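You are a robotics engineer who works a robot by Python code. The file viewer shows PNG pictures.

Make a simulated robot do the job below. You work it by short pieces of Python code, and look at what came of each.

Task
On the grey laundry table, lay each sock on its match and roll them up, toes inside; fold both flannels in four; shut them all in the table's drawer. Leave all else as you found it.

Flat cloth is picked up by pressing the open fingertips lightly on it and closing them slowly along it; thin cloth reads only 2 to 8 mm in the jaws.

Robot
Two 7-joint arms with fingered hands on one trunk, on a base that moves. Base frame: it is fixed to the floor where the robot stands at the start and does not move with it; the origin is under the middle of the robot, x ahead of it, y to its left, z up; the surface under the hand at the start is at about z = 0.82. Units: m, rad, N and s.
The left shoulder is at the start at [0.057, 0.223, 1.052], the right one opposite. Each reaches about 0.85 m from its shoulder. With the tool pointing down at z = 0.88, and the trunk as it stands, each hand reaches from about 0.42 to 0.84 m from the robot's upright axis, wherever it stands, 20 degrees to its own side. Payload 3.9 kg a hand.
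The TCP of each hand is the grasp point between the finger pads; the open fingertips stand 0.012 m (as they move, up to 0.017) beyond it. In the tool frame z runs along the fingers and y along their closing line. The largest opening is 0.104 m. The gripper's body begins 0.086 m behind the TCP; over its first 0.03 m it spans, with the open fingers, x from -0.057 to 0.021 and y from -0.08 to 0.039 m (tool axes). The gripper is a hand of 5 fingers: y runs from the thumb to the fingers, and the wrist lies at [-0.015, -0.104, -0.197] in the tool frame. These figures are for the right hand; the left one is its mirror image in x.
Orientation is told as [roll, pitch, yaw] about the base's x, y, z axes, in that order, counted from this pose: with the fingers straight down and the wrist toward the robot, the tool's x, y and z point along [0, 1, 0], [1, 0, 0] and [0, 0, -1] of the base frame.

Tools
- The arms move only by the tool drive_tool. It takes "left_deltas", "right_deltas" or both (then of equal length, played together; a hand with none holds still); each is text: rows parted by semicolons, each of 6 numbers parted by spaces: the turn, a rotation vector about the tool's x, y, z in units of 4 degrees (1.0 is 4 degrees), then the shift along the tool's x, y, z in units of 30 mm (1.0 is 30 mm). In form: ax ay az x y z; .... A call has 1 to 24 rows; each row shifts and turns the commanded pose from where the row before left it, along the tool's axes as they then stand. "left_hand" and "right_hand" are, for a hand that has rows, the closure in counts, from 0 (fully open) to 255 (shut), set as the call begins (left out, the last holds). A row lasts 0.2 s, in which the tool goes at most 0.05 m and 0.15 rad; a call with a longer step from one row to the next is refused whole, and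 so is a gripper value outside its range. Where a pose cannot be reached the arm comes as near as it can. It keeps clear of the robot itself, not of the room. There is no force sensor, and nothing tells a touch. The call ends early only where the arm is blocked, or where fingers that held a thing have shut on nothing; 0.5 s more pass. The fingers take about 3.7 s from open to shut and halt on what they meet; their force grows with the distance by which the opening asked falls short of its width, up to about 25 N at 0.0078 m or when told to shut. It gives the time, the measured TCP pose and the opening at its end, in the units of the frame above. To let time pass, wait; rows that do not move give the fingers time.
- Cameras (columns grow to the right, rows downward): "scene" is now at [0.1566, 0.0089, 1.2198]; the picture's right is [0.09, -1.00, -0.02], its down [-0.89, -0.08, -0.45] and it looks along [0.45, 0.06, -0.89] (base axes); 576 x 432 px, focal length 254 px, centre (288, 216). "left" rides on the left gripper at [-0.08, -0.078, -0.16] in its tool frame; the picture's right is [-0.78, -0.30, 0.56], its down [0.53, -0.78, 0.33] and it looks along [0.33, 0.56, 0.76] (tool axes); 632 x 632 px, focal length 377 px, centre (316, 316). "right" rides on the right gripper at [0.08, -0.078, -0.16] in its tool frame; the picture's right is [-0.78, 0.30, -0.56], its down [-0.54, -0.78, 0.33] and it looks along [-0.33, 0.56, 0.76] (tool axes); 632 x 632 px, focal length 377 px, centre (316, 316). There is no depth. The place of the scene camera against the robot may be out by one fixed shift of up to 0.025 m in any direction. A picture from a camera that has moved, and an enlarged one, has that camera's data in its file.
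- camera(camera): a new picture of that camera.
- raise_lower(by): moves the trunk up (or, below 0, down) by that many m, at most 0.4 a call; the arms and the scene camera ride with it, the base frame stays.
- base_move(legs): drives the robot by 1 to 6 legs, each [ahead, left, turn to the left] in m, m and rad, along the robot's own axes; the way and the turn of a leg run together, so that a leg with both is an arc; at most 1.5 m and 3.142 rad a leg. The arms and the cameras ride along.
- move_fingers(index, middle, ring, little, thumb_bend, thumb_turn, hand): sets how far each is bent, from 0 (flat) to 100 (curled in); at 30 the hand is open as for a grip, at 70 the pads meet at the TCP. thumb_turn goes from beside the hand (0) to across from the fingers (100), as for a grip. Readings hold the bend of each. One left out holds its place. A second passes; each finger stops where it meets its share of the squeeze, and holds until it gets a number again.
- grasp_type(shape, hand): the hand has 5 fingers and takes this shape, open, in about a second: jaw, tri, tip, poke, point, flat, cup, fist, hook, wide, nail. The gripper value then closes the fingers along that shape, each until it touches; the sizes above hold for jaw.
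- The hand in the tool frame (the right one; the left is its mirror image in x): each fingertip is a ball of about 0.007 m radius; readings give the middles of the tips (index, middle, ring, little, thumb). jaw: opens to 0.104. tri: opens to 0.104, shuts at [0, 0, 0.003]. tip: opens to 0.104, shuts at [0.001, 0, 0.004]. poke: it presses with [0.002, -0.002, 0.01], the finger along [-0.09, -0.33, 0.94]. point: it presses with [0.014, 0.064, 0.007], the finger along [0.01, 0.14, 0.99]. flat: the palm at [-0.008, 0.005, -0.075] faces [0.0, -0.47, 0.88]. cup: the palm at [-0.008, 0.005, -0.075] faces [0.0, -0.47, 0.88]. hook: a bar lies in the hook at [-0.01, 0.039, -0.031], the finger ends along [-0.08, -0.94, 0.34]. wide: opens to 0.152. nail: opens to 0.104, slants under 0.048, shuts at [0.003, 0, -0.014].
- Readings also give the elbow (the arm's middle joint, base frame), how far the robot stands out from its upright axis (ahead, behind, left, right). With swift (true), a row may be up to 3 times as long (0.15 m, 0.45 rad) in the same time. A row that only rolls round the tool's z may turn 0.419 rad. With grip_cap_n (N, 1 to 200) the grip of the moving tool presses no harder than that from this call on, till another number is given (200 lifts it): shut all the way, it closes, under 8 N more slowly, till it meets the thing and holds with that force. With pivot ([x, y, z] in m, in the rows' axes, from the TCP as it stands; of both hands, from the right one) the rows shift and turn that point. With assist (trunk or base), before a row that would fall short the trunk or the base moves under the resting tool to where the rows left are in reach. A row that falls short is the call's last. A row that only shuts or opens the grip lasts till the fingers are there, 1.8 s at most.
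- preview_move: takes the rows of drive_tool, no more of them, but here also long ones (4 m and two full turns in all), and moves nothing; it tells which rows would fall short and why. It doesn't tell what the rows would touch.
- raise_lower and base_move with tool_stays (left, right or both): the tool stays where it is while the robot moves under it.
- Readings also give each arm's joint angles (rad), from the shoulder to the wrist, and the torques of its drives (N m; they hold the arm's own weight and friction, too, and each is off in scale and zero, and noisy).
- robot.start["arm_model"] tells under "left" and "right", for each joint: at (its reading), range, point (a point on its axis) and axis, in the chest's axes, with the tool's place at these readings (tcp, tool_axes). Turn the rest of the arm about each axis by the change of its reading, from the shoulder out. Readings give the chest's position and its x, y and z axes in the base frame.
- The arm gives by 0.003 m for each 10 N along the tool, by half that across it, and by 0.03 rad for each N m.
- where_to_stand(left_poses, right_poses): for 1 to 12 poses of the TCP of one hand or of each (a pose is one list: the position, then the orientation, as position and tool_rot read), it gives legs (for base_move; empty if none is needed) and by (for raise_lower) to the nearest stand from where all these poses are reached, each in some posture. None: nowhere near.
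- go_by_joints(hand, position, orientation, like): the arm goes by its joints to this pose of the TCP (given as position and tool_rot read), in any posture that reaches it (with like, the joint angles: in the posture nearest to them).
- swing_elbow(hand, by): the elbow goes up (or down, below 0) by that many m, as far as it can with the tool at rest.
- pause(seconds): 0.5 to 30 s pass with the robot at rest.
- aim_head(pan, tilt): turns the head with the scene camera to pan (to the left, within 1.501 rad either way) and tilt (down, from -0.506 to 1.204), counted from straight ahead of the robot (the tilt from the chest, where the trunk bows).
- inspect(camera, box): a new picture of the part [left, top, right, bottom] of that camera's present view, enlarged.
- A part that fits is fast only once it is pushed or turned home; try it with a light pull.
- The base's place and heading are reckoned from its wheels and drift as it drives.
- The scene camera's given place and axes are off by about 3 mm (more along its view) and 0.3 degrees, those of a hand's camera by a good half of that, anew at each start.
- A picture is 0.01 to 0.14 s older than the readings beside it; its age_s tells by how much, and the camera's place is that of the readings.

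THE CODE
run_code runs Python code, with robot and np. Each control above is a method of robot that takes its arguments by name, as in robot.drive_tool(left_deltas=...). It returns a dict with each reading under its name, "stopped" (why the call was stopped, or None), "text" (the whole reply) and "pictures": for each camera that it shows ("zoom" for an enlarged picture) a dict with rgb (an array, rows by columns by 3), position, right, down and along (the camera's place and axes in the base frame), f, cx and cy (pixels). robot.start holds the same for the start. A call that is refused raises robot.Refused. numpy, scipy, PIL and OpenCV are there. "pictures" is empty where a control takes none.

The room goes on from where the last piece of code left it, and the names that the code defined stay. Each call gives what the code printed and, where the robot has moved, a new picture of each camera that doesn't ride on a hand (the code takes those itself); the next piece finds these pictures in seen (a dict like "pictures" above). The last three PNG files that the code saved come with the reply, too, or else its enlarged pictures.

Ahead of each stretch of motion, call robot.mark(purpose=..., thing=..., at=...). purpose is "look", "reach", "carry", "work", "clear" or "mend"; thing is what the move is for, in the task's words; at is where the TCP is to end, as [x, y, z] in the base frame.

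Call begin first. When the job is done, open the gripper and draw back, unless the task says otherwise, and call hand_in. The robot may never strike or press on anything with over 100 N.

Request:
begin()

```text
The code runs in /workdir/runs/start0.
time_s: 0.0
left_position: [0.4572, 0.2486, 0.8715]
left_tool_rot: [-0.003, 0.002, 0.002]
left_width: 0.1036
left_shape: jaw
left_bend: [30.0, 30.0, 30.0, 30.0, 30.0, 97.0]
left_fingertips: [[-0.0057, 0.0579, 0.0026], [0.0106, 0.0596, 0.004], [0.0281, 0.0597, 0.0007], [0.043, 0.0564, -0.0188], [-0.0001, -0.0585, 0.0013]]
left_joint angles: [0.977, 0.993, -0.595, 2.29, 0.897, -1.681, 0.909]
left_joint torques: [11.77, 4.56, 5.55, 0.2, -0.66, 0.55, 0.1]
left_elbow: [0.205, 0.491, 0.934]
right_position: [0.4736, -0.1338, 0.841]
right_tool_rot: [0.0, 0.0, 0.0]
right_width: 0.1036
right_shape: jaw
right_bend: [30.0, 30.0, 30.0, 30.0, 30.0, 97.0]
right_fingertips: [[0.0062, 0.0578, 0.0023], [-0.0109, 0.0588, 0.0033], [-0.0278, 0.0587, 0.0], [-0.0429, 0.0569, -0.0191], [0.0006, -0.0592, 0.0024]]
right_joint angles: [1.271, 0.724, -1.084, 2.211, -2.4, 1.716, -1.929]
right_joint torques: [17.43, 2.36, 4.34, 0.73, -0.67, -0.28, 0.14]
right_elbow: [0.291, -0.427, 0.945]
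trunk travel left (down, up): [-0.176, 0.215]
robot x, y, heading: [0.0, -0.0008, -0.004]
stands out: [0.55, 0.42, 0.57, 0.5]
chest position: [0.0195, 0.0005, 1.0578]
chest axes: [[0.986, -0.0001, -0.1666], [0.0, 1.0, -0.0005], [0.1666, 0.0005, 0.986]]
head pan, tilt: [0.094, 0.932]
at 0 s; pictures: scene
```

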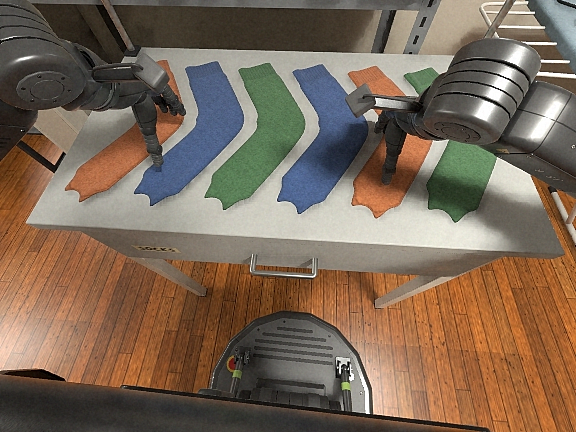

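```python
from PIL import Image
import json
print(robot.start.keys())
s=robot.start['pictures']['scene']
print({k:v for k,v in s.items() if k!='rgb'})
def save(p,name,scale=1):
    im=Image.fromarray(np.asarray(p['rgb']).astype(np.uint8))
    if scale!=1: im=im.resize((int(im.width*scale),int(im.height*scale)),Image.LANCZOS)
    im.save(name)
L=robot.camera(camera='left'); R=robot.camera(camera='right')
print(L['text'])
save(L['pictures']['left'],'l.png'); save(R['pictures']['right'],'r.png'); save(s,'s.png',2)
print(json.dumps(robot.start['arm_model'],default=str))
```

```text
dict_keys(['stopped', 'text', 'time_s', 'left_position', 'left_tool_rot', 'left_width', 'left_shape', 'left_bend', 'left_fingertips', 'left_joint angles', 'left_joint torques', 'left_elbow', 'right_position', 'right_tool_rot', 'right_width', 'right_shape', 'right_bend', 'right_fingertips', 'right_joint angles', 'right_joint torques', 'right_elbow', 'trunk travel left (down, up)', 'robot x, y, heading', 'stands out', 'chest position', 'chest axes', 'head pan, tilt', 'pictures', 'arm_model'])
{'position': array([0.1566, 0.0089, 1.2198]), 'right': array([ 0.0928, -0.9956, -0.0152]), 'down': array([-0.8874, -0.0758, -0.4547]), 'along': array([ 0.4515,  0.0557, -0.8905]), 'f': 254.5, 'cx': 288.0, 'cy': 216.0, 'age_s': 0.045}
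taken
{"left": {"at": [0.97686, 0.99292, -0.59446, 2.29005, 0.89727, -1.68023, 0.90862], "range": [[-1.15192, 2.96706], [-0.40143, 2.56563], [-2.56563, 2.56563], [0.03491, 2.51327], [-2.86234, 2.86234], [-2.00713, 2.00713], [-3.00197, 3.00197]], "point": [[0.0383, 0.153, 0.0005], [0.0383, 0.2225, 0.0005], [0.0828, 0.3048, -0.0294], [0.2038, 0.4908, -0.0908], [0.2549, 0.4237, -0.0394], [0.3253, 0.2629, 0.0677], [0.3652, 0.2628, 0.0299]], "axis": [[0.0001, -1.0, -0.0005], [0.5584, -0.0004, 0.8296], [-0.4531, -0.8378, 0.3046], [0.2629, -0.4521, -0.8523], [-0.3422, 0.7823, -0.5205], [-0.5411, -0.6169, -0.5715], [-0.7262, 0.0001, 0.6875]], "slides": [false, false, false, false, false, false, false], "tcp": [0.4611, 0.2477, -0.1094], "tool_axes": [[-0.0018, 1.0, -0.0021], [0.9861, 0.0021, 0.1662], [0.1662, -0.0017, -0.9861]]}, "right": {"at": [1.27043, 0.72449, -1.08385, 2.21116, -2.39896, 1.71601, -1.92841], "range": [[-1.15192, 2.96706], [-0.40143, 2.56563], [-2.56563, 2.56563], [0.03491, 2.51327], [-2.86234, 2.86234], [-2.00713, 2.00713], [-3.00197, 3.00197]], "point": [[0.0383, -0.1541, 0.0003], [0.0383, -0.2236, 0.0003], [0.1086, -0.2887, -0.0214], [0.2867, -0.4274, -0.0665], [0.3193, -0.3405, -0.0327], [0.3464, -0.15, 0.0398], [0.3864, -0.1499, 0.002]], "axis": [[0.0001, -1.0, -0.0005], [-0.2945, 0.0005, -0.9557], [0.7157, -0.6626, -0.2208], [-0.0361, -0.3508, 0.9357], [0.1318, 0.9265, 0.3525], [-0.6433, 0.3505, -0.6807], [0.7272, 0.0015, -0.6865]], "slides": [false, false, false, false, false, false, false], "tcp": [0.4824, -0.1346, -0.1371], "tool_axes": [[-0.0008, 1.0, 0.0013], [0.9859, 0.0006, 0.1676], [0.1676, 0.0014, -0.9859]]}}
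at 0 s; pictures: l.png, r.png, s.png
```

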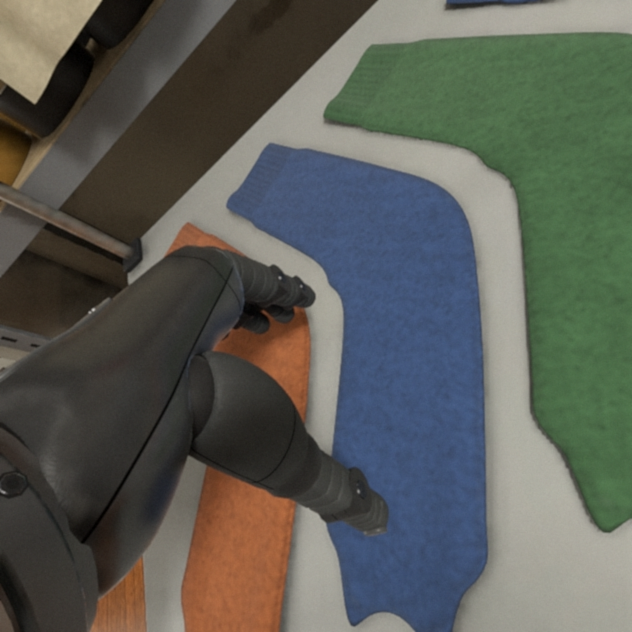

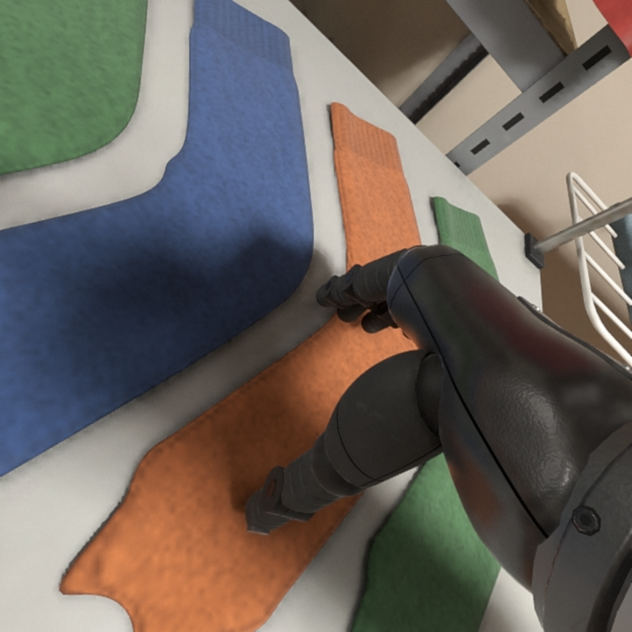

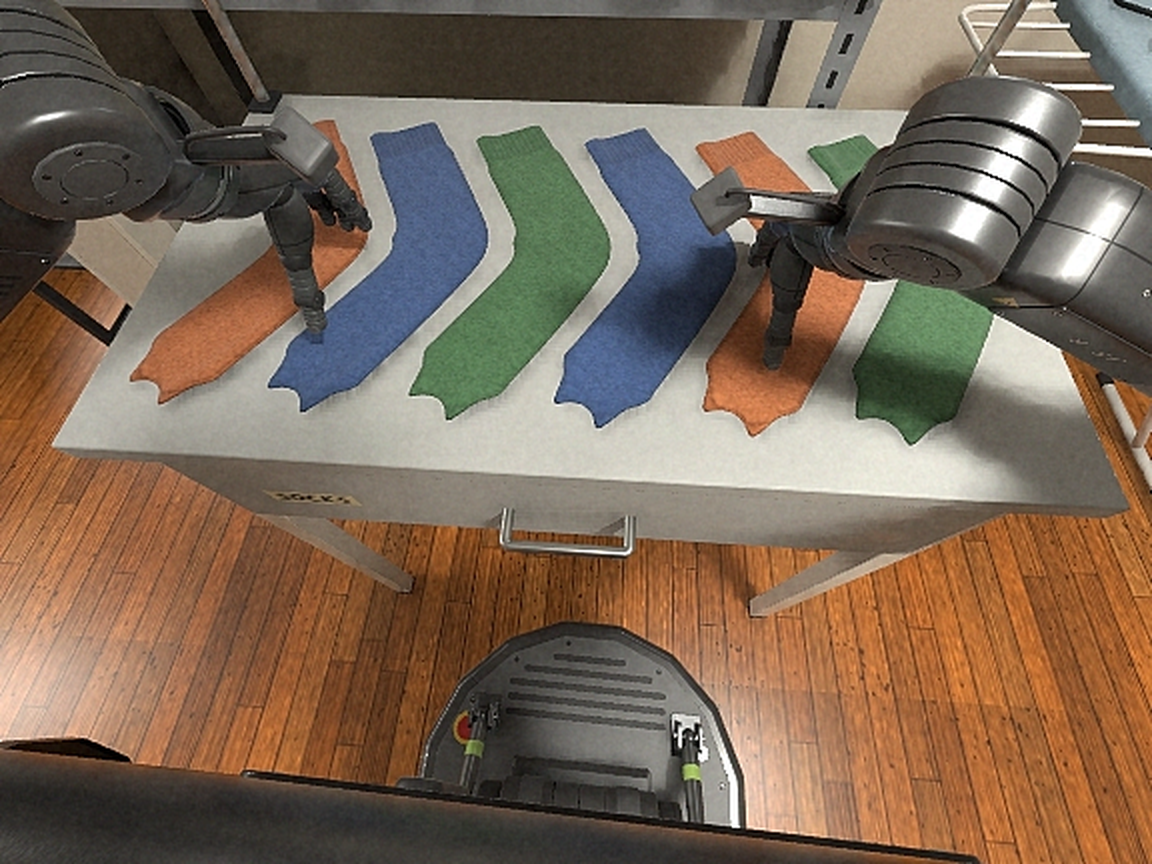

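```python
robot.mark(purpose='look',thing='flannels',at=[0.4736,-0.1338,0.841])
r=robot.aim_head(pan=0.0,tilt=0.25)
print(r['text'])
save(r['pictures']['scene'],'s.png',2)
```

```text
time_s: 1.4
left_position: [0.4571, 0.249, 0.8713]
left_tool_rot: [-0.003, 0.003, 0.002]
left_width: 0.1036
left_shape: jaw
left_bend: [30.0, 30.0, 30.0, 30.0, 30.0, 97.0]
left_fingertips: [[-0.0057, 0.0579, 0.0026], [0.0106, 0.0596, 0.004], [0.0281, 0.0597, 0.0007], [0.043, 0.0564, -0.0188], [-0.0001, -0.0585, 0.0013]]
left_joint angles: [0.976, 0.995, -0.593, 2.29, 0.899, -1.679, 0.908]
left_joint torques: [11.82, 4.5, 5.54, 0.24, -0.66, 0.55, 0.09]
left_elbow: [0.205, 0.492, 0.934]
right_position: [0.4735, -0.1334, 0.841]
right_tool_rot: [0.0, 0.002, 0.0]
right_width: 0.1036
right_shape: jaw
right_bend: [30.0, 30.0, 30.0, 30.0, 30.0, 97.0]
right_fingertips: [[0.0062, 0.0578, 0.0023], [-0.0109, 0.0588, 0.0033], [-0.0278, 0.0587, 0.0], [-0.0429, 0.0569, -0.0191], [0.0006, -0.0592, 0.0024]]
right_joint angles: [1.271, 0.723, -1.084, 2.21, -2.398, 1.717, -1.929]
right_joint torques: [17.23, 2.03, 4.19, 1.0, -0.64, -0.25, 0.11]
right_elbow: [0.291, -0.427, 0.945]
trunk travel left (down, up): [-0.176, 0.215]
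robot x, y, heading: [0.0, -0.0008, -0.004]
stands out: [0.55, 0.42, 0.57, 0.5]
chest position: [0.0195, 0.0005, 1.0578]
chest axes: [[0.986, -0.0001, -0.1666], [0.0, 1.0, -0.0005], [0.1666, 0.0005, 0.986]]
head pan, tilt: [-0.002, 0.251]
Traceback (most recent call last):
  File "code2", line 5, in <module>
    save(r['pictures']['scene'],'s.png',2)
         ~~~~~~~~~~~~~^^^^^^^^^
KeyError: 'scene'
at 1 s; pictures: scene
```

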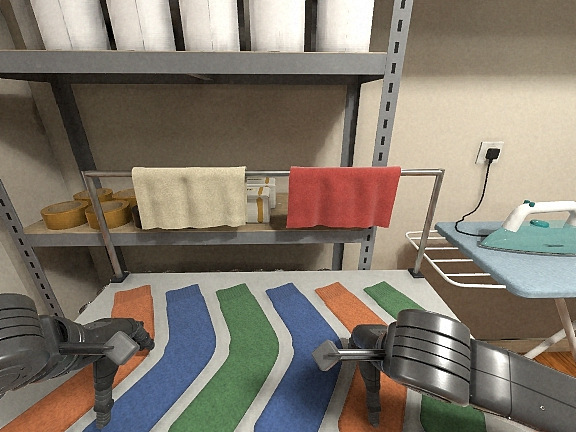

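```python
S1=robot.camera(camera='scene')['pictures']['scene']
S0=robot.start['pictures']['scene']
print({k:v for k,v in S1.items() if k!='rgb'})
save(S1,'s.png',2)
z=robot.inspect(camera='scene',box=[70,140,280,298]); save(z['pictures']['zoom'],'z1.png'); Z1=z['pictures']['zoom']
print({k:v for k,v in Z1.items() if k!='rgb'}, Z1['rgb'].shape)
z=robot.inspect(camera='scene',box=[260,140,470,298]); save(z['pictures']['zoom'],'z2.png'); Z2=z['pictures']['zoom']
```

```text
{'position': array([1.978e-01, 4.000e-04, 1.287e+00]), 'right': array([-1.4e-03, -1.0e+00,  7.0e-04]), 'down': array([-4.060e-01, -1.000e-04, -9.139e-01]), 'along': array([ 0.9139, -0.0015, -0.406 ]), 'f': 254.5, 'cx': 288.0, 'cy': 216.0, 'age_s': 0.025}
{'position': array([1.978e-01, 4.000e-04, 1.287e+00]), 'right': array([-1.4e-03, -1.0e+00,  7.0e-04]), 'down': array([-4.060e-01, -1.000e-04, -9.139e-01]), 'along': array([ 0.9139, -0.0015, -0.406 ]), 'f': 695.8, 'cx': 597.0, 'cy': 207.8, 'age_s': 0.025} (432, 576, 3)
at 1 s; pictures: s.png, z1.png, z2.png
```

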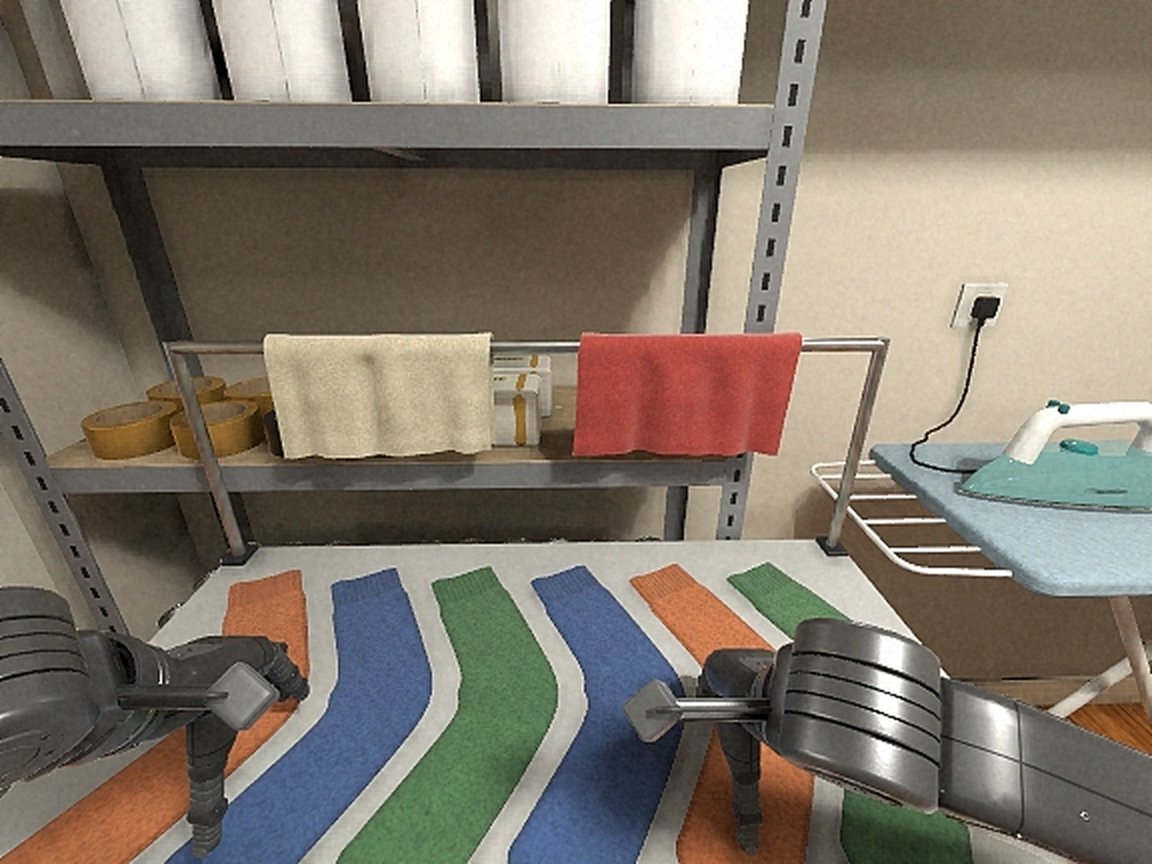

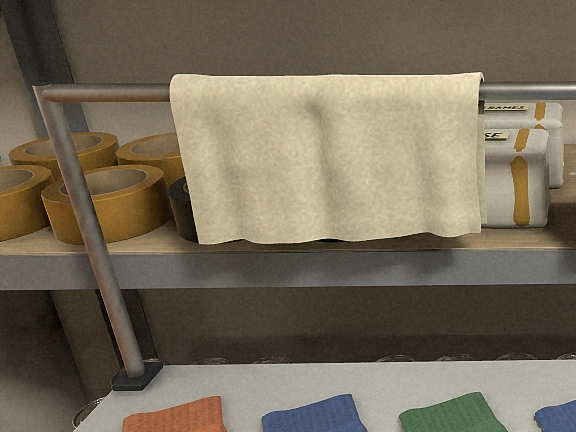

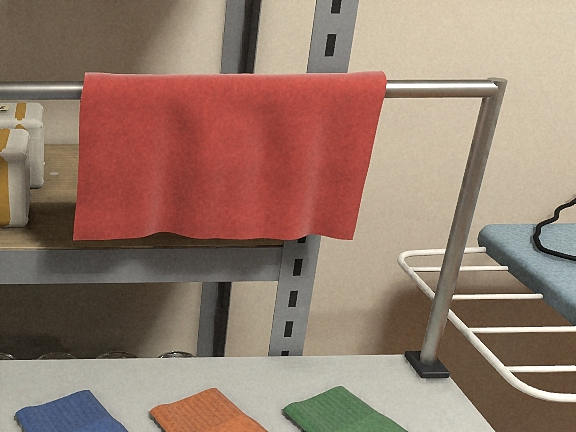

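```python
import cv2
from scipy.spatial.transform import Rotation as Rot
def ray(p,u,v):
    d=np.array(p['along'])+np.array(p['right'])*(u-p['cx'])/p['f']+np.array(p['down'])*(v-p['cy'])/p['f']
    return np.array(p['position'],float),d/np.linalg.norm(d)
def hit(p,u,v,z,off=np.zeros(3)):
    o,d=ray(p,u,v); o=o+off; return o+d*(z-o[2])/d[2]
def proj(p,X,off=np.zeros(3)):
    d=np.array(X,float)-np.array(p['position'])-off
    a=d@np.array(p['along'])
    return np.stack([p['cx']+p['f']*(d@np.array(p['right']))/a,p['cy']+p['f']*(d@np.array(p['down']))/a],-1)
def tri(obs):
    A=np.zeros((3,3));b=np.zeros(3)
    for o,d in obs:
        M=np.eye(3)-np.outer(d,d);A+=M;b+=M@o
    X=np.linalg.solve(A,b)
    return X,[np.linalg.norm((np.eye(3)-np.outer(d,d))@(X-o)) for o,d in obs]
def ortho(p,z,xr=(0.2,0.9),yr=(-0.6,0.6),res=0.001,off=np.zeros(3),grid=0.05):
    xs=np.arange(xr[1],xr[0],-res); ys=np.arange(yr[1],yr[0],-res)
    X,Y=np.meshgrid(xs,ys,indexing='ij')
    P=np.stack([X,Y,np.full_like(X,z)],-1)
    uv=proj(p,P,off).astype(np.float32)
    behind=((P-np.array(p['position']))@np.array(p['along']))<0.01
    uv[behind]=-10
    im=cv2.remap(np.asarray(p['rgb']).astype(np.uint8),uv[...,0]-0.5,uv[...,1]-0.5,cv2.INTER_CUBIC)
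    im=np.ascontiguousarray(im)
    if grid:
        ov=im.copy()
        for x in np.arange(np.ceil(xr[0]/grid)*grid,xr[1],grid):
            r=int(round((xr[1]-x)/res)); cv2.line(ov,(0,r),(im.shape[1],r),(255,255,0),1)
        for y in np.arange(np.ceil(yr[0]/grid)*grid,yr[1],grid):
            c=int(round((yr[1]-y)/res)); cv2.line(ov,(c,0),(c,im.shape[0]),(255,255,0),1)
        im=cv2.addWeighted(ov,0.35,im,0.65,0)
        for x in np.arange(np.ceil(xr[0]/grid)*grid,xr[1],grid):
            r=int(round((xr[1]-x)/res)); cv2.putText(im,'%.2f'%x,(0,r-2),0,0.4,(255,255,255),1)
        for y in np.arange(np.ceil(yr[0]/grid)*grid,yr[1],grid):
            c=int(round((yr[1]-y)/res)); cv2.putText(im,'%.2f'%y,(c-15,12),0,0.36,(255,255,255),1)
    return im
PL=L['pictures']['left']; PR=R['pictures']['right']
Image.fromarray(ortho(S0,0.82)).save('o0.png')
a=ortho(PL,0.82);b=ortho(PR,0.82)
Image.fromarray(np.maximum(a,b)).save('o1.png')
Image.fromarray(ortho(S1,0.82)).save('o2.png')
```

```text
at 1 s; pictures: o0.png, o1.png, o2.png
```

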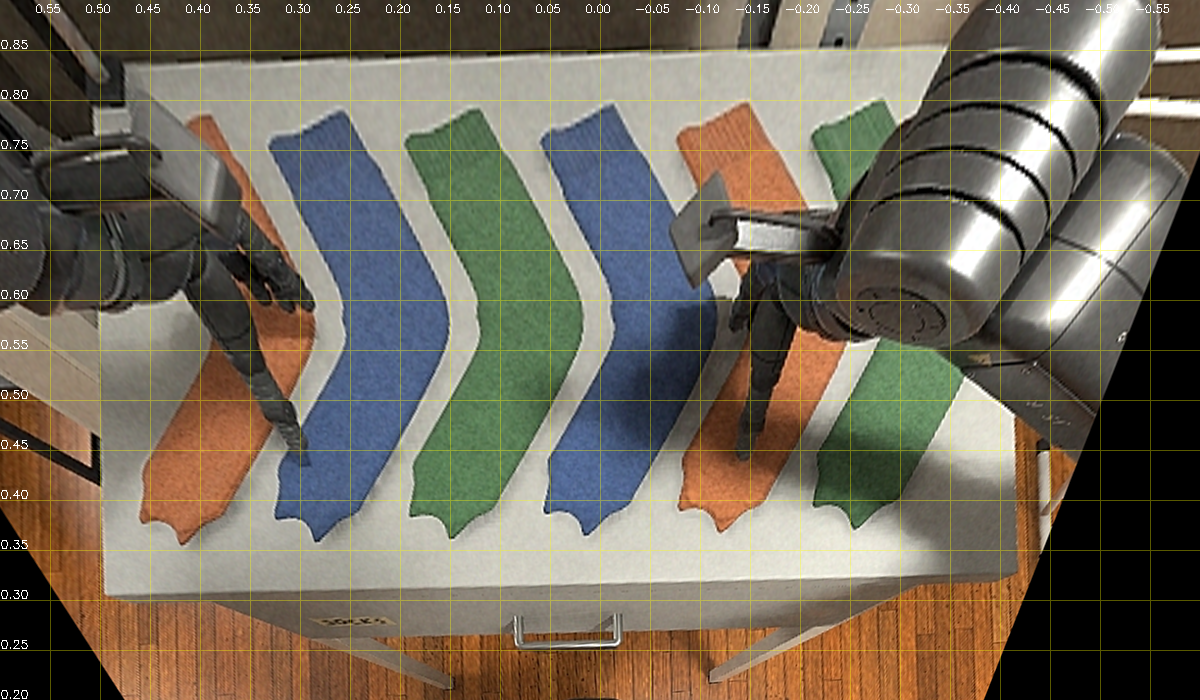

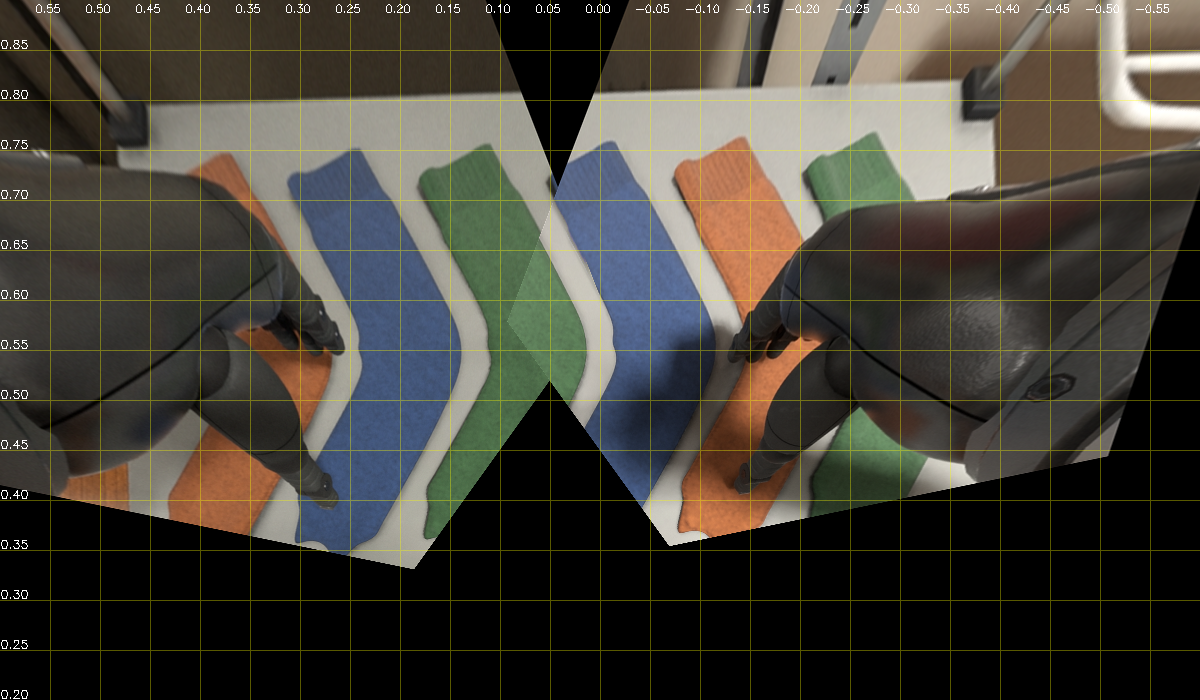

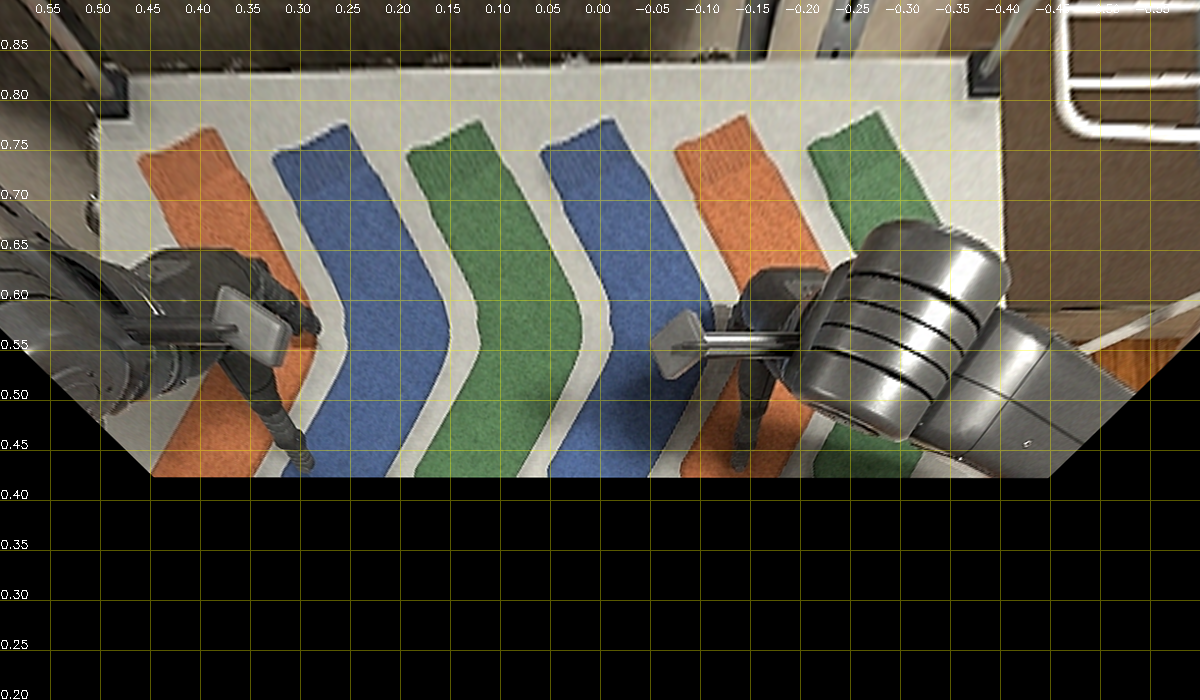

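```python
import time
def crops(p,pts,half=20,sc=8,name='c.png',cols=5):
    ims=[]
    rgb=np.pad(np.asarray(p['rgb']).astype(np.uint8),((half,half),(half,half),(0,0)))
    for (u,v) in pts:
        u=int(u);v=int(v)
        c=cv2.resize(rgb[v:v+2*half,u:u+2*half],None,fx=sc,fy=sc,interpolation=cv2.INTER_CUBIC)
        cv2.drawMarker(c,(half*sc,half*sc),(255,255,0),cv2.MARKER_CROSS,12,1)
        cv2.putText(c,f'{u},{v}',(2,14),0,0.5,(255,255,0),1)
        ims.append(c)
    while len(ims)%cols: ims.append(np.zeros_like(ims[0]))
    Image.fromarray(np.vstack([np.hstack(ims[i:i+cols]) for i in range(0,len(ims),cols)])).save(name)
def masks(p):
    rgb=cv2.GaussianBlur(np.asarray(p['rgb']).astype(np.float32),(0,0),0.8)
    s=rgb.sum(-1)+1e-3
    r,g,b=[rgb[...,i]/s for i in range(3)]
    return dict(blue=(b>0.40)&(s>40),green=(g>0.40)&(s>40)&(r<0.34),orange=(r>0.46)&(g<0.36)&(s>100))
for nm,p in [('S0',S0),('L',PL),('R',PR)]:
    m=masks(p)
    Image.fromarray((np.stack([m['orange'],m['green'],m['blue']],-1)*255).astype(np.uint8)).save(f'm{nm}.png')
try:
    import mujoco; print('mujoco')
except Exception as e: print(e)
import os; print(os.cpu_count())
```

```text
mujoco
2
at 1 s; pictures: mS0.png, mL.png, mR.png
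```

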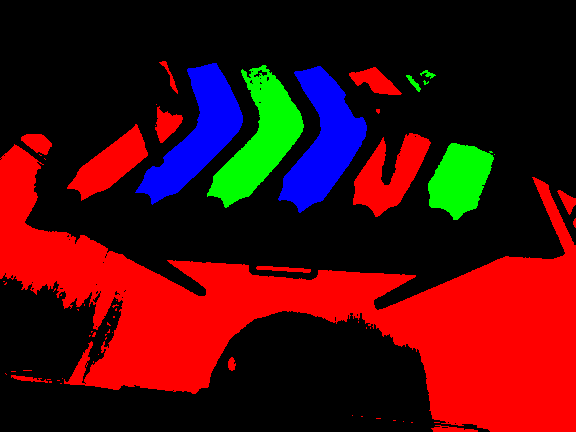

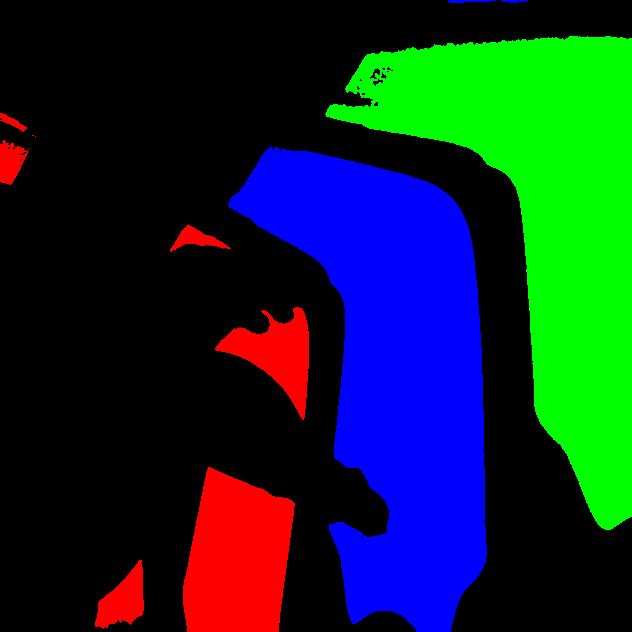

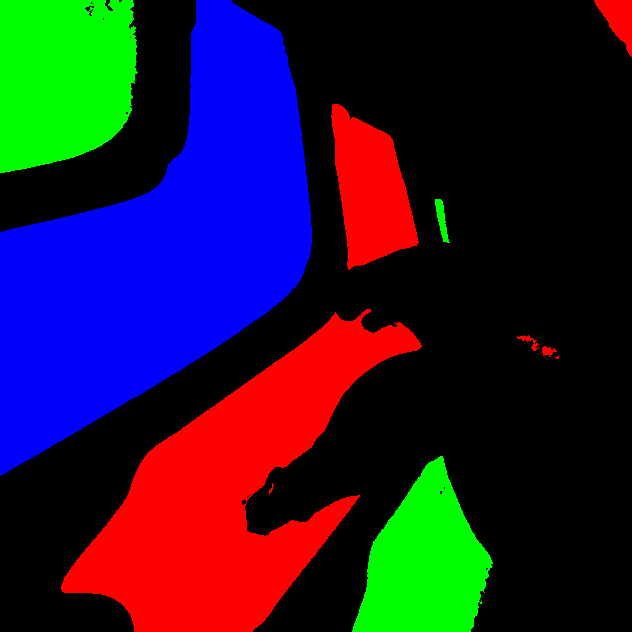

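```python
crops(S0,[(186,67),(218,61),(238,69),(270,63),(292,71),(322,64),(348,72),(376,66),(404,74),(432,67),(134,193),(204,197),(352,204),(151,206),(224,210)],half=10,sc=12,name='c0.png')
crops(PL,[(227,205),(269,143),(324,119),(371,45),(447,8),(352,625),(607,532),(189,223)],half=20,sc=6,name='c1.png',cols=4)
crops(PR,[(288,34),(330,102),(393,136),(432,197),(476,213),(62,592),(250,522),(323,297)],half=20,sc=6,name='c2.png',cols=4)
```

```text
at 1 s; pictures: c0.png, c1.png, c2.png
```

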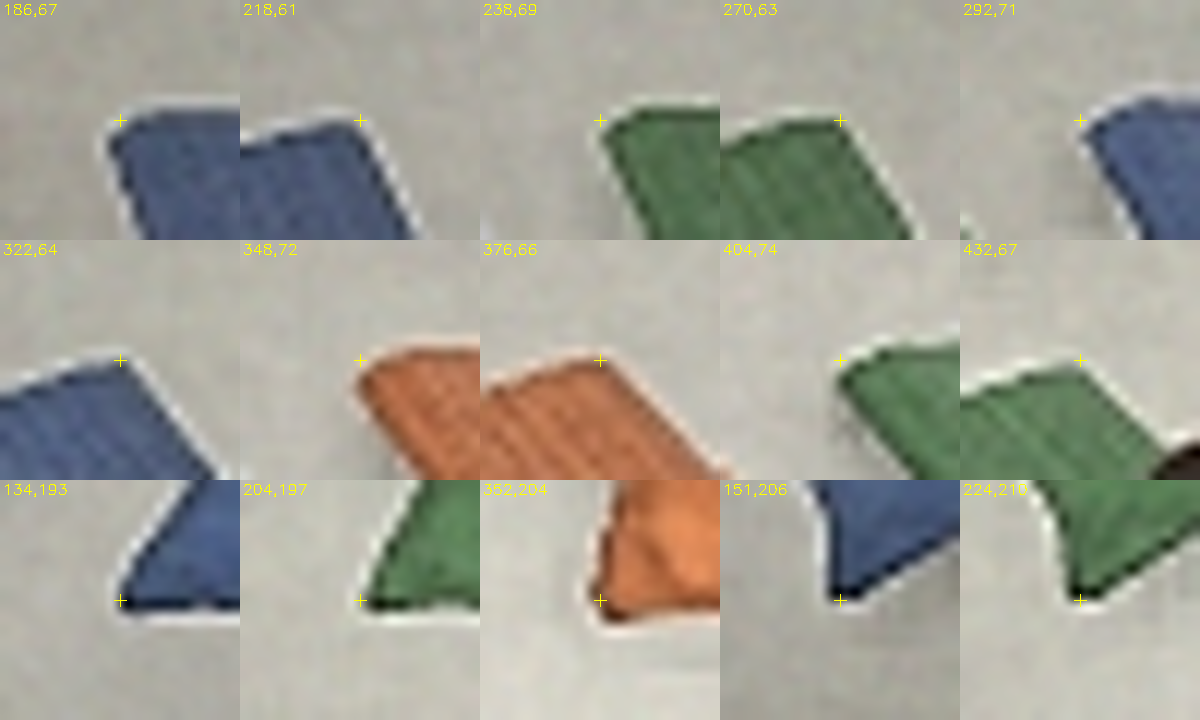

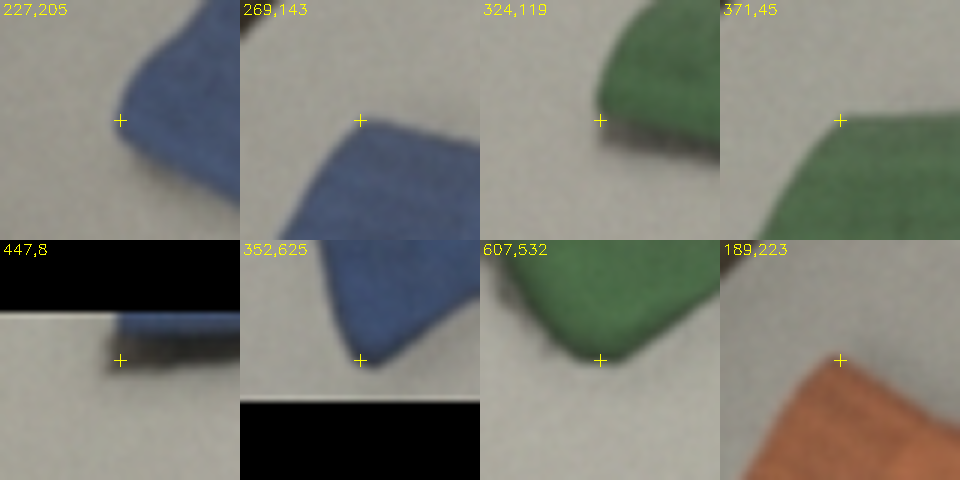

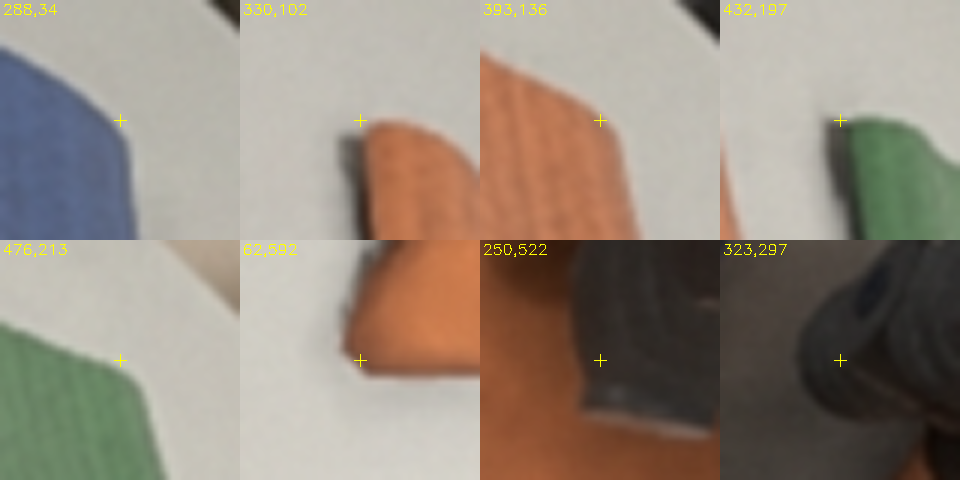

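```python
from scipy.optimize import least_squares
# heel edge of green sock seen by both hand cameras
def edgepts(p,col,sel):
    m=masks(p)[col].astype(np.uint8)
    m=cv2.morphologyEx(m,cv2.MORPH_CLOSE,np.ones((5,5)))
    cs,_=cv2.findContours(m,cv2.RETR_EXTERNAL,cv2.CHAIN_APPROX_NONE)
    c=np.vstack([k[:,0] for k in cs if len(k)>100])+0.5
    return c[sel(c)]
eL=edgepts(PL,'green',lambda c:(c[:,1]<48)&(c[:,0]>480)&(c[:,0]<628))
eR=edgepts(PR,'green',lambda c:(c[:,0]>120)&(c[:,0]<140)&(c[:,1]>3)&(c[:,1]<110))
for z in [0.815,0.82,0.825,0.83]:
    a=np.array([hit(PL,*q,z) for q in eL]); b=np.array([hit(PR,*q,z) for q in eR])
    print(z,np.polyval(np.polyfit(a[:,0],a[:,1],1),0.63),np.polyval(np.polyfit(b[:,0],b[:,1],1),0.63),a[:,0].min(),a[:,0].max(),b[:,0].min(),b[:,0].max())
pairs=[((185.2,68.8),PL,(226.5,205)),((217.7,61.3),PL,(269.5,143.3)),((238.3,70.3),PL,(324,117)),((270,63),PL,(371,45)),
((134.2,193.3),PL,(353.5,625.5)),((204.5,197.4),PL,(607,532)),
((322.2,64),PR,(288,35)),((348,73.6),PR,(331.5,103)),((376.3,66),PR,(394,137)),((404,75.3),PR,(433.5,197)),((432,67.6),PR,(478,215.5)),((352,205.3),PR,(61,593))]
for z in [0.818,0.822,0.826]:
    def res(x):
        q=dict(S0); Rr=Rot.from_rotvec(x[3:6]).as_matrix()
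        for k in ['right','down','along']: q[k]=Rr@np.array(S0[k])
        r=[]
        for a,p,b in pairs: r+=list(proj(q,hit(p,*b,z),x[:3])-np.array(a))
        return np.r_[r,x[3:6]/0.005*0.5]
    o=least_squares(res,np.zeros(6)); print(z,o.x.round(4),np.std(o.fun),o.fun.round(1))
# fingertips
R0=np.array([[0,1,0],[1,0,0],[0,0,-1.]]).T
def toolR(rpy): return Rot.from_euler('xyz',rpy).as_matrix()@R0
for h in ['left','right']:
    T=np.array(robot.start[h+'_position'])+np.array(robot.start[h+'_fingertips'])@toolR(robot.start[h+'_tool_rot']).T
    print(h,T.round(4),proj(S0,T,o.x[:3]).round(1),proj(S1,T,o.x[:3]).round(1))
crops(S0,[(157,163),(386,180),(182,112)],half=15,sc=10,name='c0.png',cols=3)
crops(S1,[(103,422),(374,422),(150,346)],half=15,sc=10,name='c1.png',cols=3)
```

```text
0.815 0.03849569431401889 0.05049684471002236 0.5769863911973796 0.6614198217495535 0.5789936240870703 0.6567756412605639
0.82 0.04459773363013786 0.05139806015998721 0.5724623472819986 0.6549556714336171 0.5740848988971703 0.6497827248280728
0.825 0.050699772946256494 0.0522992756099524 0.5679383033666177 0.6484915211176806 0.5691761737072702 0.6427898083955818
0.83 0.05680181226237535 0.053200491059917254 0.5634142594512367 0.6420273708017441 0.5642674485173702 0.6357968919630907
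0.818 [-0.0159 -0.0066 -0.0252 -0.0005 -0.0148  0.0053] 0.8415669139267566 [ 1.3 -1.   0.6  0.1  1.7  0.   1.  -0.4 -1.3  0.7  0.9  0.4 -1.2 -0.1
 -1.3 -0.2 -0.8 -0.2  0.1 -0.2 -0.8 -0.9 -0.   1.1 -0.1 -1.5  0.5]
0.822 [-0.0119 -0.0071 -0.0227  0.0009 -0.0085  0.0063] 0.5513920284523758 [ 1.  -0.9  0.1  0.2  1.1  0.1  0.2 -0.4 -0.7  0.5  0.4  0.1 -0.5  0.1
 -0.8  0.  -0.5 -0.1  0.3 -0.1 -0.8 -0.8  0.1  0.7  0.1 -0.9  0.6]
0.826 [-0.0079 -0.0077 -0.0201  0.0026 -0.0021  0.0073] 0.4109443865709407 [ 0.7 -0.7 -0.4  0.2  0.4  0.2 -0.6 -0.4 -0.1  0.3  0.  -0.2  0.3  0.4
 -0.3  0.3 -0.1  0.1  0.4  0.1 -0.7 -0.7  0.3  0.3  0.3 -0.2  0.7]
left [[0.5151 0.243  0.8688]
 [0.5168 0.2593 0.8673]
 [0.5168 0.2768 0.8706]
 [0.5136 0.2918 0.8901]
 [0.3987 0.2484 0.8703]] [[179.6 112.2]
 [171.7 111.8]
 [161.8 109.8]
 [148.2 101.7]
 [155.9 160.9]] [[148.6 344.6]
 [140.3 344.4]
 [130.1 343.1]
 [117.8 336.9]
 [102.4 417. ]]
right [[ 0.5314 -0.1276  0.8387]
 [ 0.5324 -0.1447  0.8377]
 [ 0.5323 -0.1616  0.841 ]
 [ 0.5305 -0.1767  0.8601]
 [ 0.4144 -0.1332  0.8386]] [[376.4 129.4]
 [385.3 129.9]
 [394.9 129.1]
 [407.2 122.4]
 [384.1 180. ]] [[350.6 348.3]
 [359.3 348.2]
 [368.4 347. ]
 [378.  340.6]
 [372.1 417.5]]
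at 1 s; pictures: c0.png, c1.png
```

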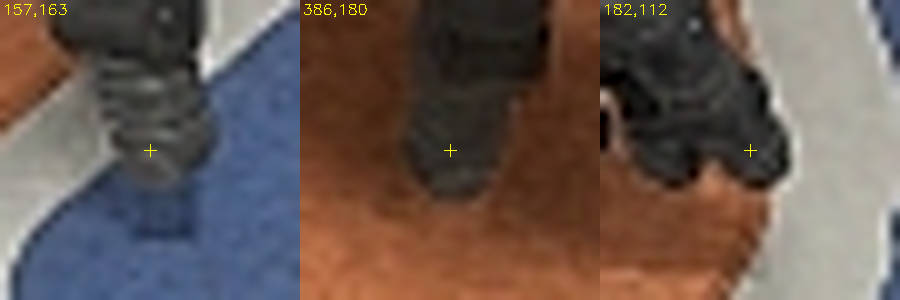

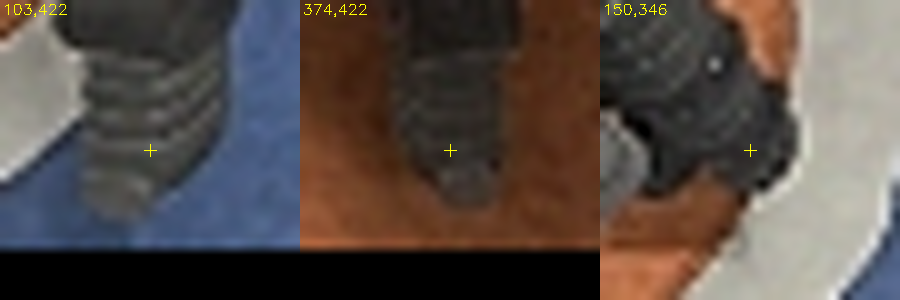

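```python
robot.mark(purpose='look',thing='socks',at=[0.4736,-0.1338,0.841])
last=robot.aim_head(pan=0.0,tilt=0.80)
S2=robot.camera(camera='scene')['pictures']['scene']
print({k:v for k,v in S2.items() if k!='rgb'})
def mosaic(cam='scene',box=(0,0,576,432),n=2):
    # tile enlarged pictures into one high resolution picture
    l,t,r,b=box; w=(r-l)/n; h=(b-t)/n; rows=[]; first=None
    for i in range(n):
        row=[]
        for j in range(n):
            z=robot.inspect(camera=cam,box=[int(l+j*w),int(t+i*h),int(l+(j+1)*w),int(t+(i+1)*h)])['pictures']['zoom']
            if first is None: first=dict(z)
            row.append(np.asarray(z['rgb']))
        rows.append(np.hstack(row))
    first['rgb']=np.vstack(rows); return first
M2=mosaic()
print({k:v for k,v in M2.items() if k!='rgb'},M2['rgb'].shape)
save(M2,'m.png')
OFF=np.array([-0.008,-0.0077,-0.020])
Image.fromarray(ortho(M2,0.826,off=OFF)).save('o0.png')
Image.fromarray(np.maximum(ortho(PL,0.826),ortho(PR,0.826))).save('o1.png')
```

```text
{'position': array([1.6860e-01, 4.0000e-04, 1.2305e+00]), 'right': array([-1.4e-03, -1.0e+00,  7.0e-04]), 'down': array([-8.218e-01,  7.000e-04, -5.698e-01]), 'along': array([ 0.5698, -0.0014, -0.8218]), 'f': 254.5, 'cx': 288.0, 'cy': 216.0, 'age_s': 0.024}
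{'position': array([1.6860e-01, 4.0000e-04, 1.2305e+00]), 'right': array([-1.4e-03, -1.0e+00,  7.0e-04]), 'down': array([-8.218e-01,  7.000e-04, -5.698e-01]), 'along': array([ 0.5698, -0.0014, -0.8218]), 'f': 509.0, 'cx': 576.0, 'cy': 432.0, 'age_s': 0.024} (864, 1152, 3)
at 3 s; pictures: scene, m.png, o0.png, o1.png
```

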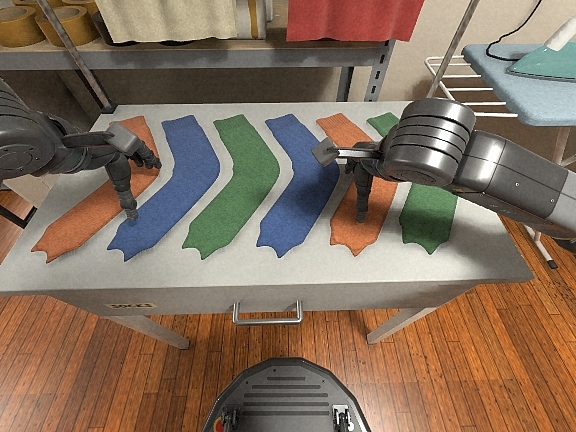

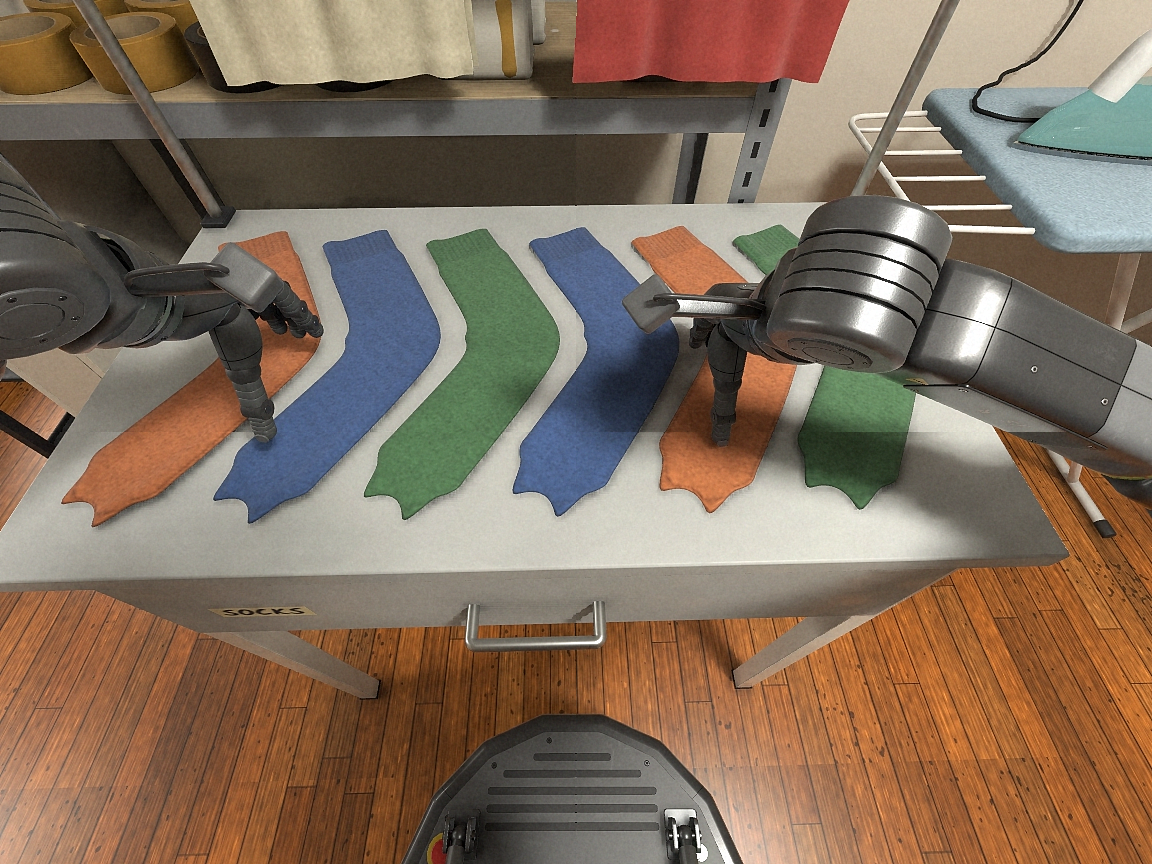

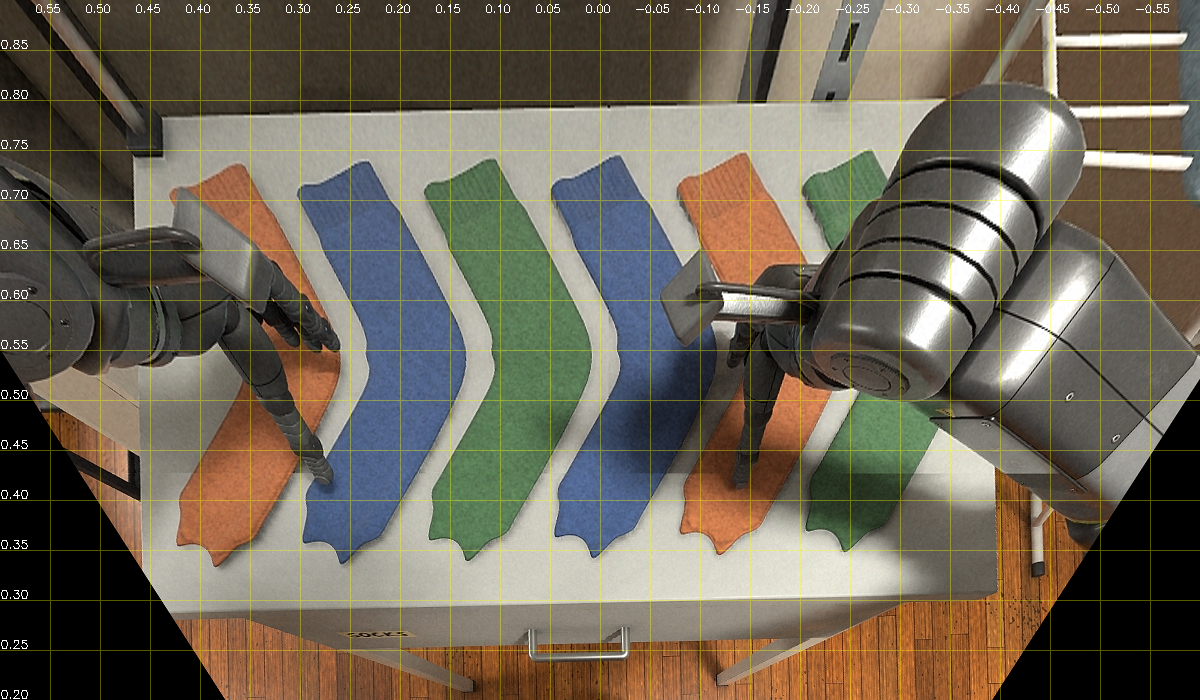

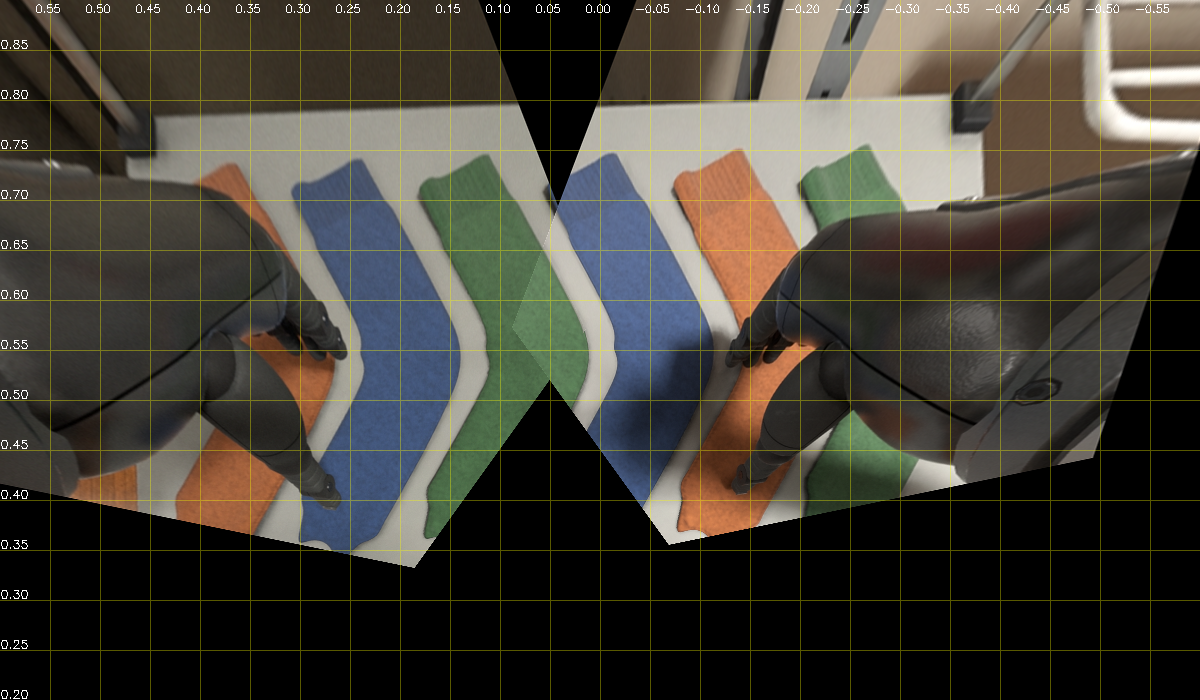

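```python
def chroma(p):
    rgb=cv2.GaussianBlur(np.asarray(p['rgb']).astype(np.float32),(0,0),0.8)
    return (rgb.max(-1)-rgb.min(-1))/(rgb.max(-1)+1)
def masks(p):
    rgb=cv2.GaussianBlur(np.asarray(p['rgb']).astype(np.float32),(0,0),0.8)
    s=rgb.sum(-1)+1e-3
    r,g,b=[rgb[...,i]/s for i in range(3)]
    return dict(blue=(b-r>0.09)&(s>40),green=(g-r>0.05)&(g-b>0.05)&(s>40),orange=(r-b>0.17)&(r-g>0.09)&(s>100))
from scipy.ndimage import distance_transform_edt as edt, map_coordinates
def sdf(m): return edt(~m)-edt(m)
mM=masks(M2); sd={k:sdf(v) for k,v in mM.items()}
ZS=0.826
E=[]
for p,col,sel in [(PL,'blue',lambda c:(c[:,1]>100)&(c[:,1]<625)&~((c[:,0]<400)&(c[:,1]>440)&(c[:,1]<550))),
                  (PL,'green',lambda c:(c[:,0]<625)),
                  (PR,'blue',lambda c:(c[:,0]>4)&(c[:,1]>4)&(c[:,1]<200)&(c[:,0]<260)|((c[:,0]>4)&(c[:,0]<180))),
                  (PR,'green',lambda c:((c[:,0]>4)&(c[:,1]>4)&(c[:,0]<200))|((c[:,0]>400)&(c[:,1]<235))),
                  (PR,'orange',lambda c:((c[:,0]<150)&(c[:,1]<625))|((c[:,0]<420)&(c[:,1]<170)))]:
    e=edgepts(p,col,sel)[::5]
    E.append((col,np.array([hit(p,*q,ZS) for q in e])))
def corr(p,x):
    q=dict(p); B=np.array([p['right'],p['down'],p['along']],float).T
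    B2=B@Rot.from_rotvec(x[3:6]).as_matrix()
    q['right'],q['down'],q['along']=B2.T; q['position']=np.array(p['position'])+x[:3]
    return q
def res(x):
    q=corr(M2,x); r=[]
    for col,P in E:
        uv=proj(q,P)-0.5
        r+=list(map_coordinates(sd[col],[uv[:,1],uv[:,0]],order=1))
    return np.r_[r,x[3:]/0.005*3]
o=least_squares(res,np.r_[OFF,0,0,0],loss='soft_l1',diff_step=None,x_scale=0.005); CX=o.x; print(CX.round(4),np.median(abs(o.fun)))
M2c=corr(M2,CX)
Image.fromarray(ortho(M2c,ZS)).save('o0.png')
z=robot.inspect(camera='right',box=[0,380,250,630]); save(z['pictures']['zoom'],'z1.png')
z=robot.inspect(camera='right',box=[310,60,510,260]); save(z['pictures']['zoom'],'z2.png')
```

```text
[-0.0069 -0.006  -0.0171 -0.0026 -0.0033 -0.004 ] 0.941648114513256
at 3 s; pictures: o0.png, z1.png, z2.png
```

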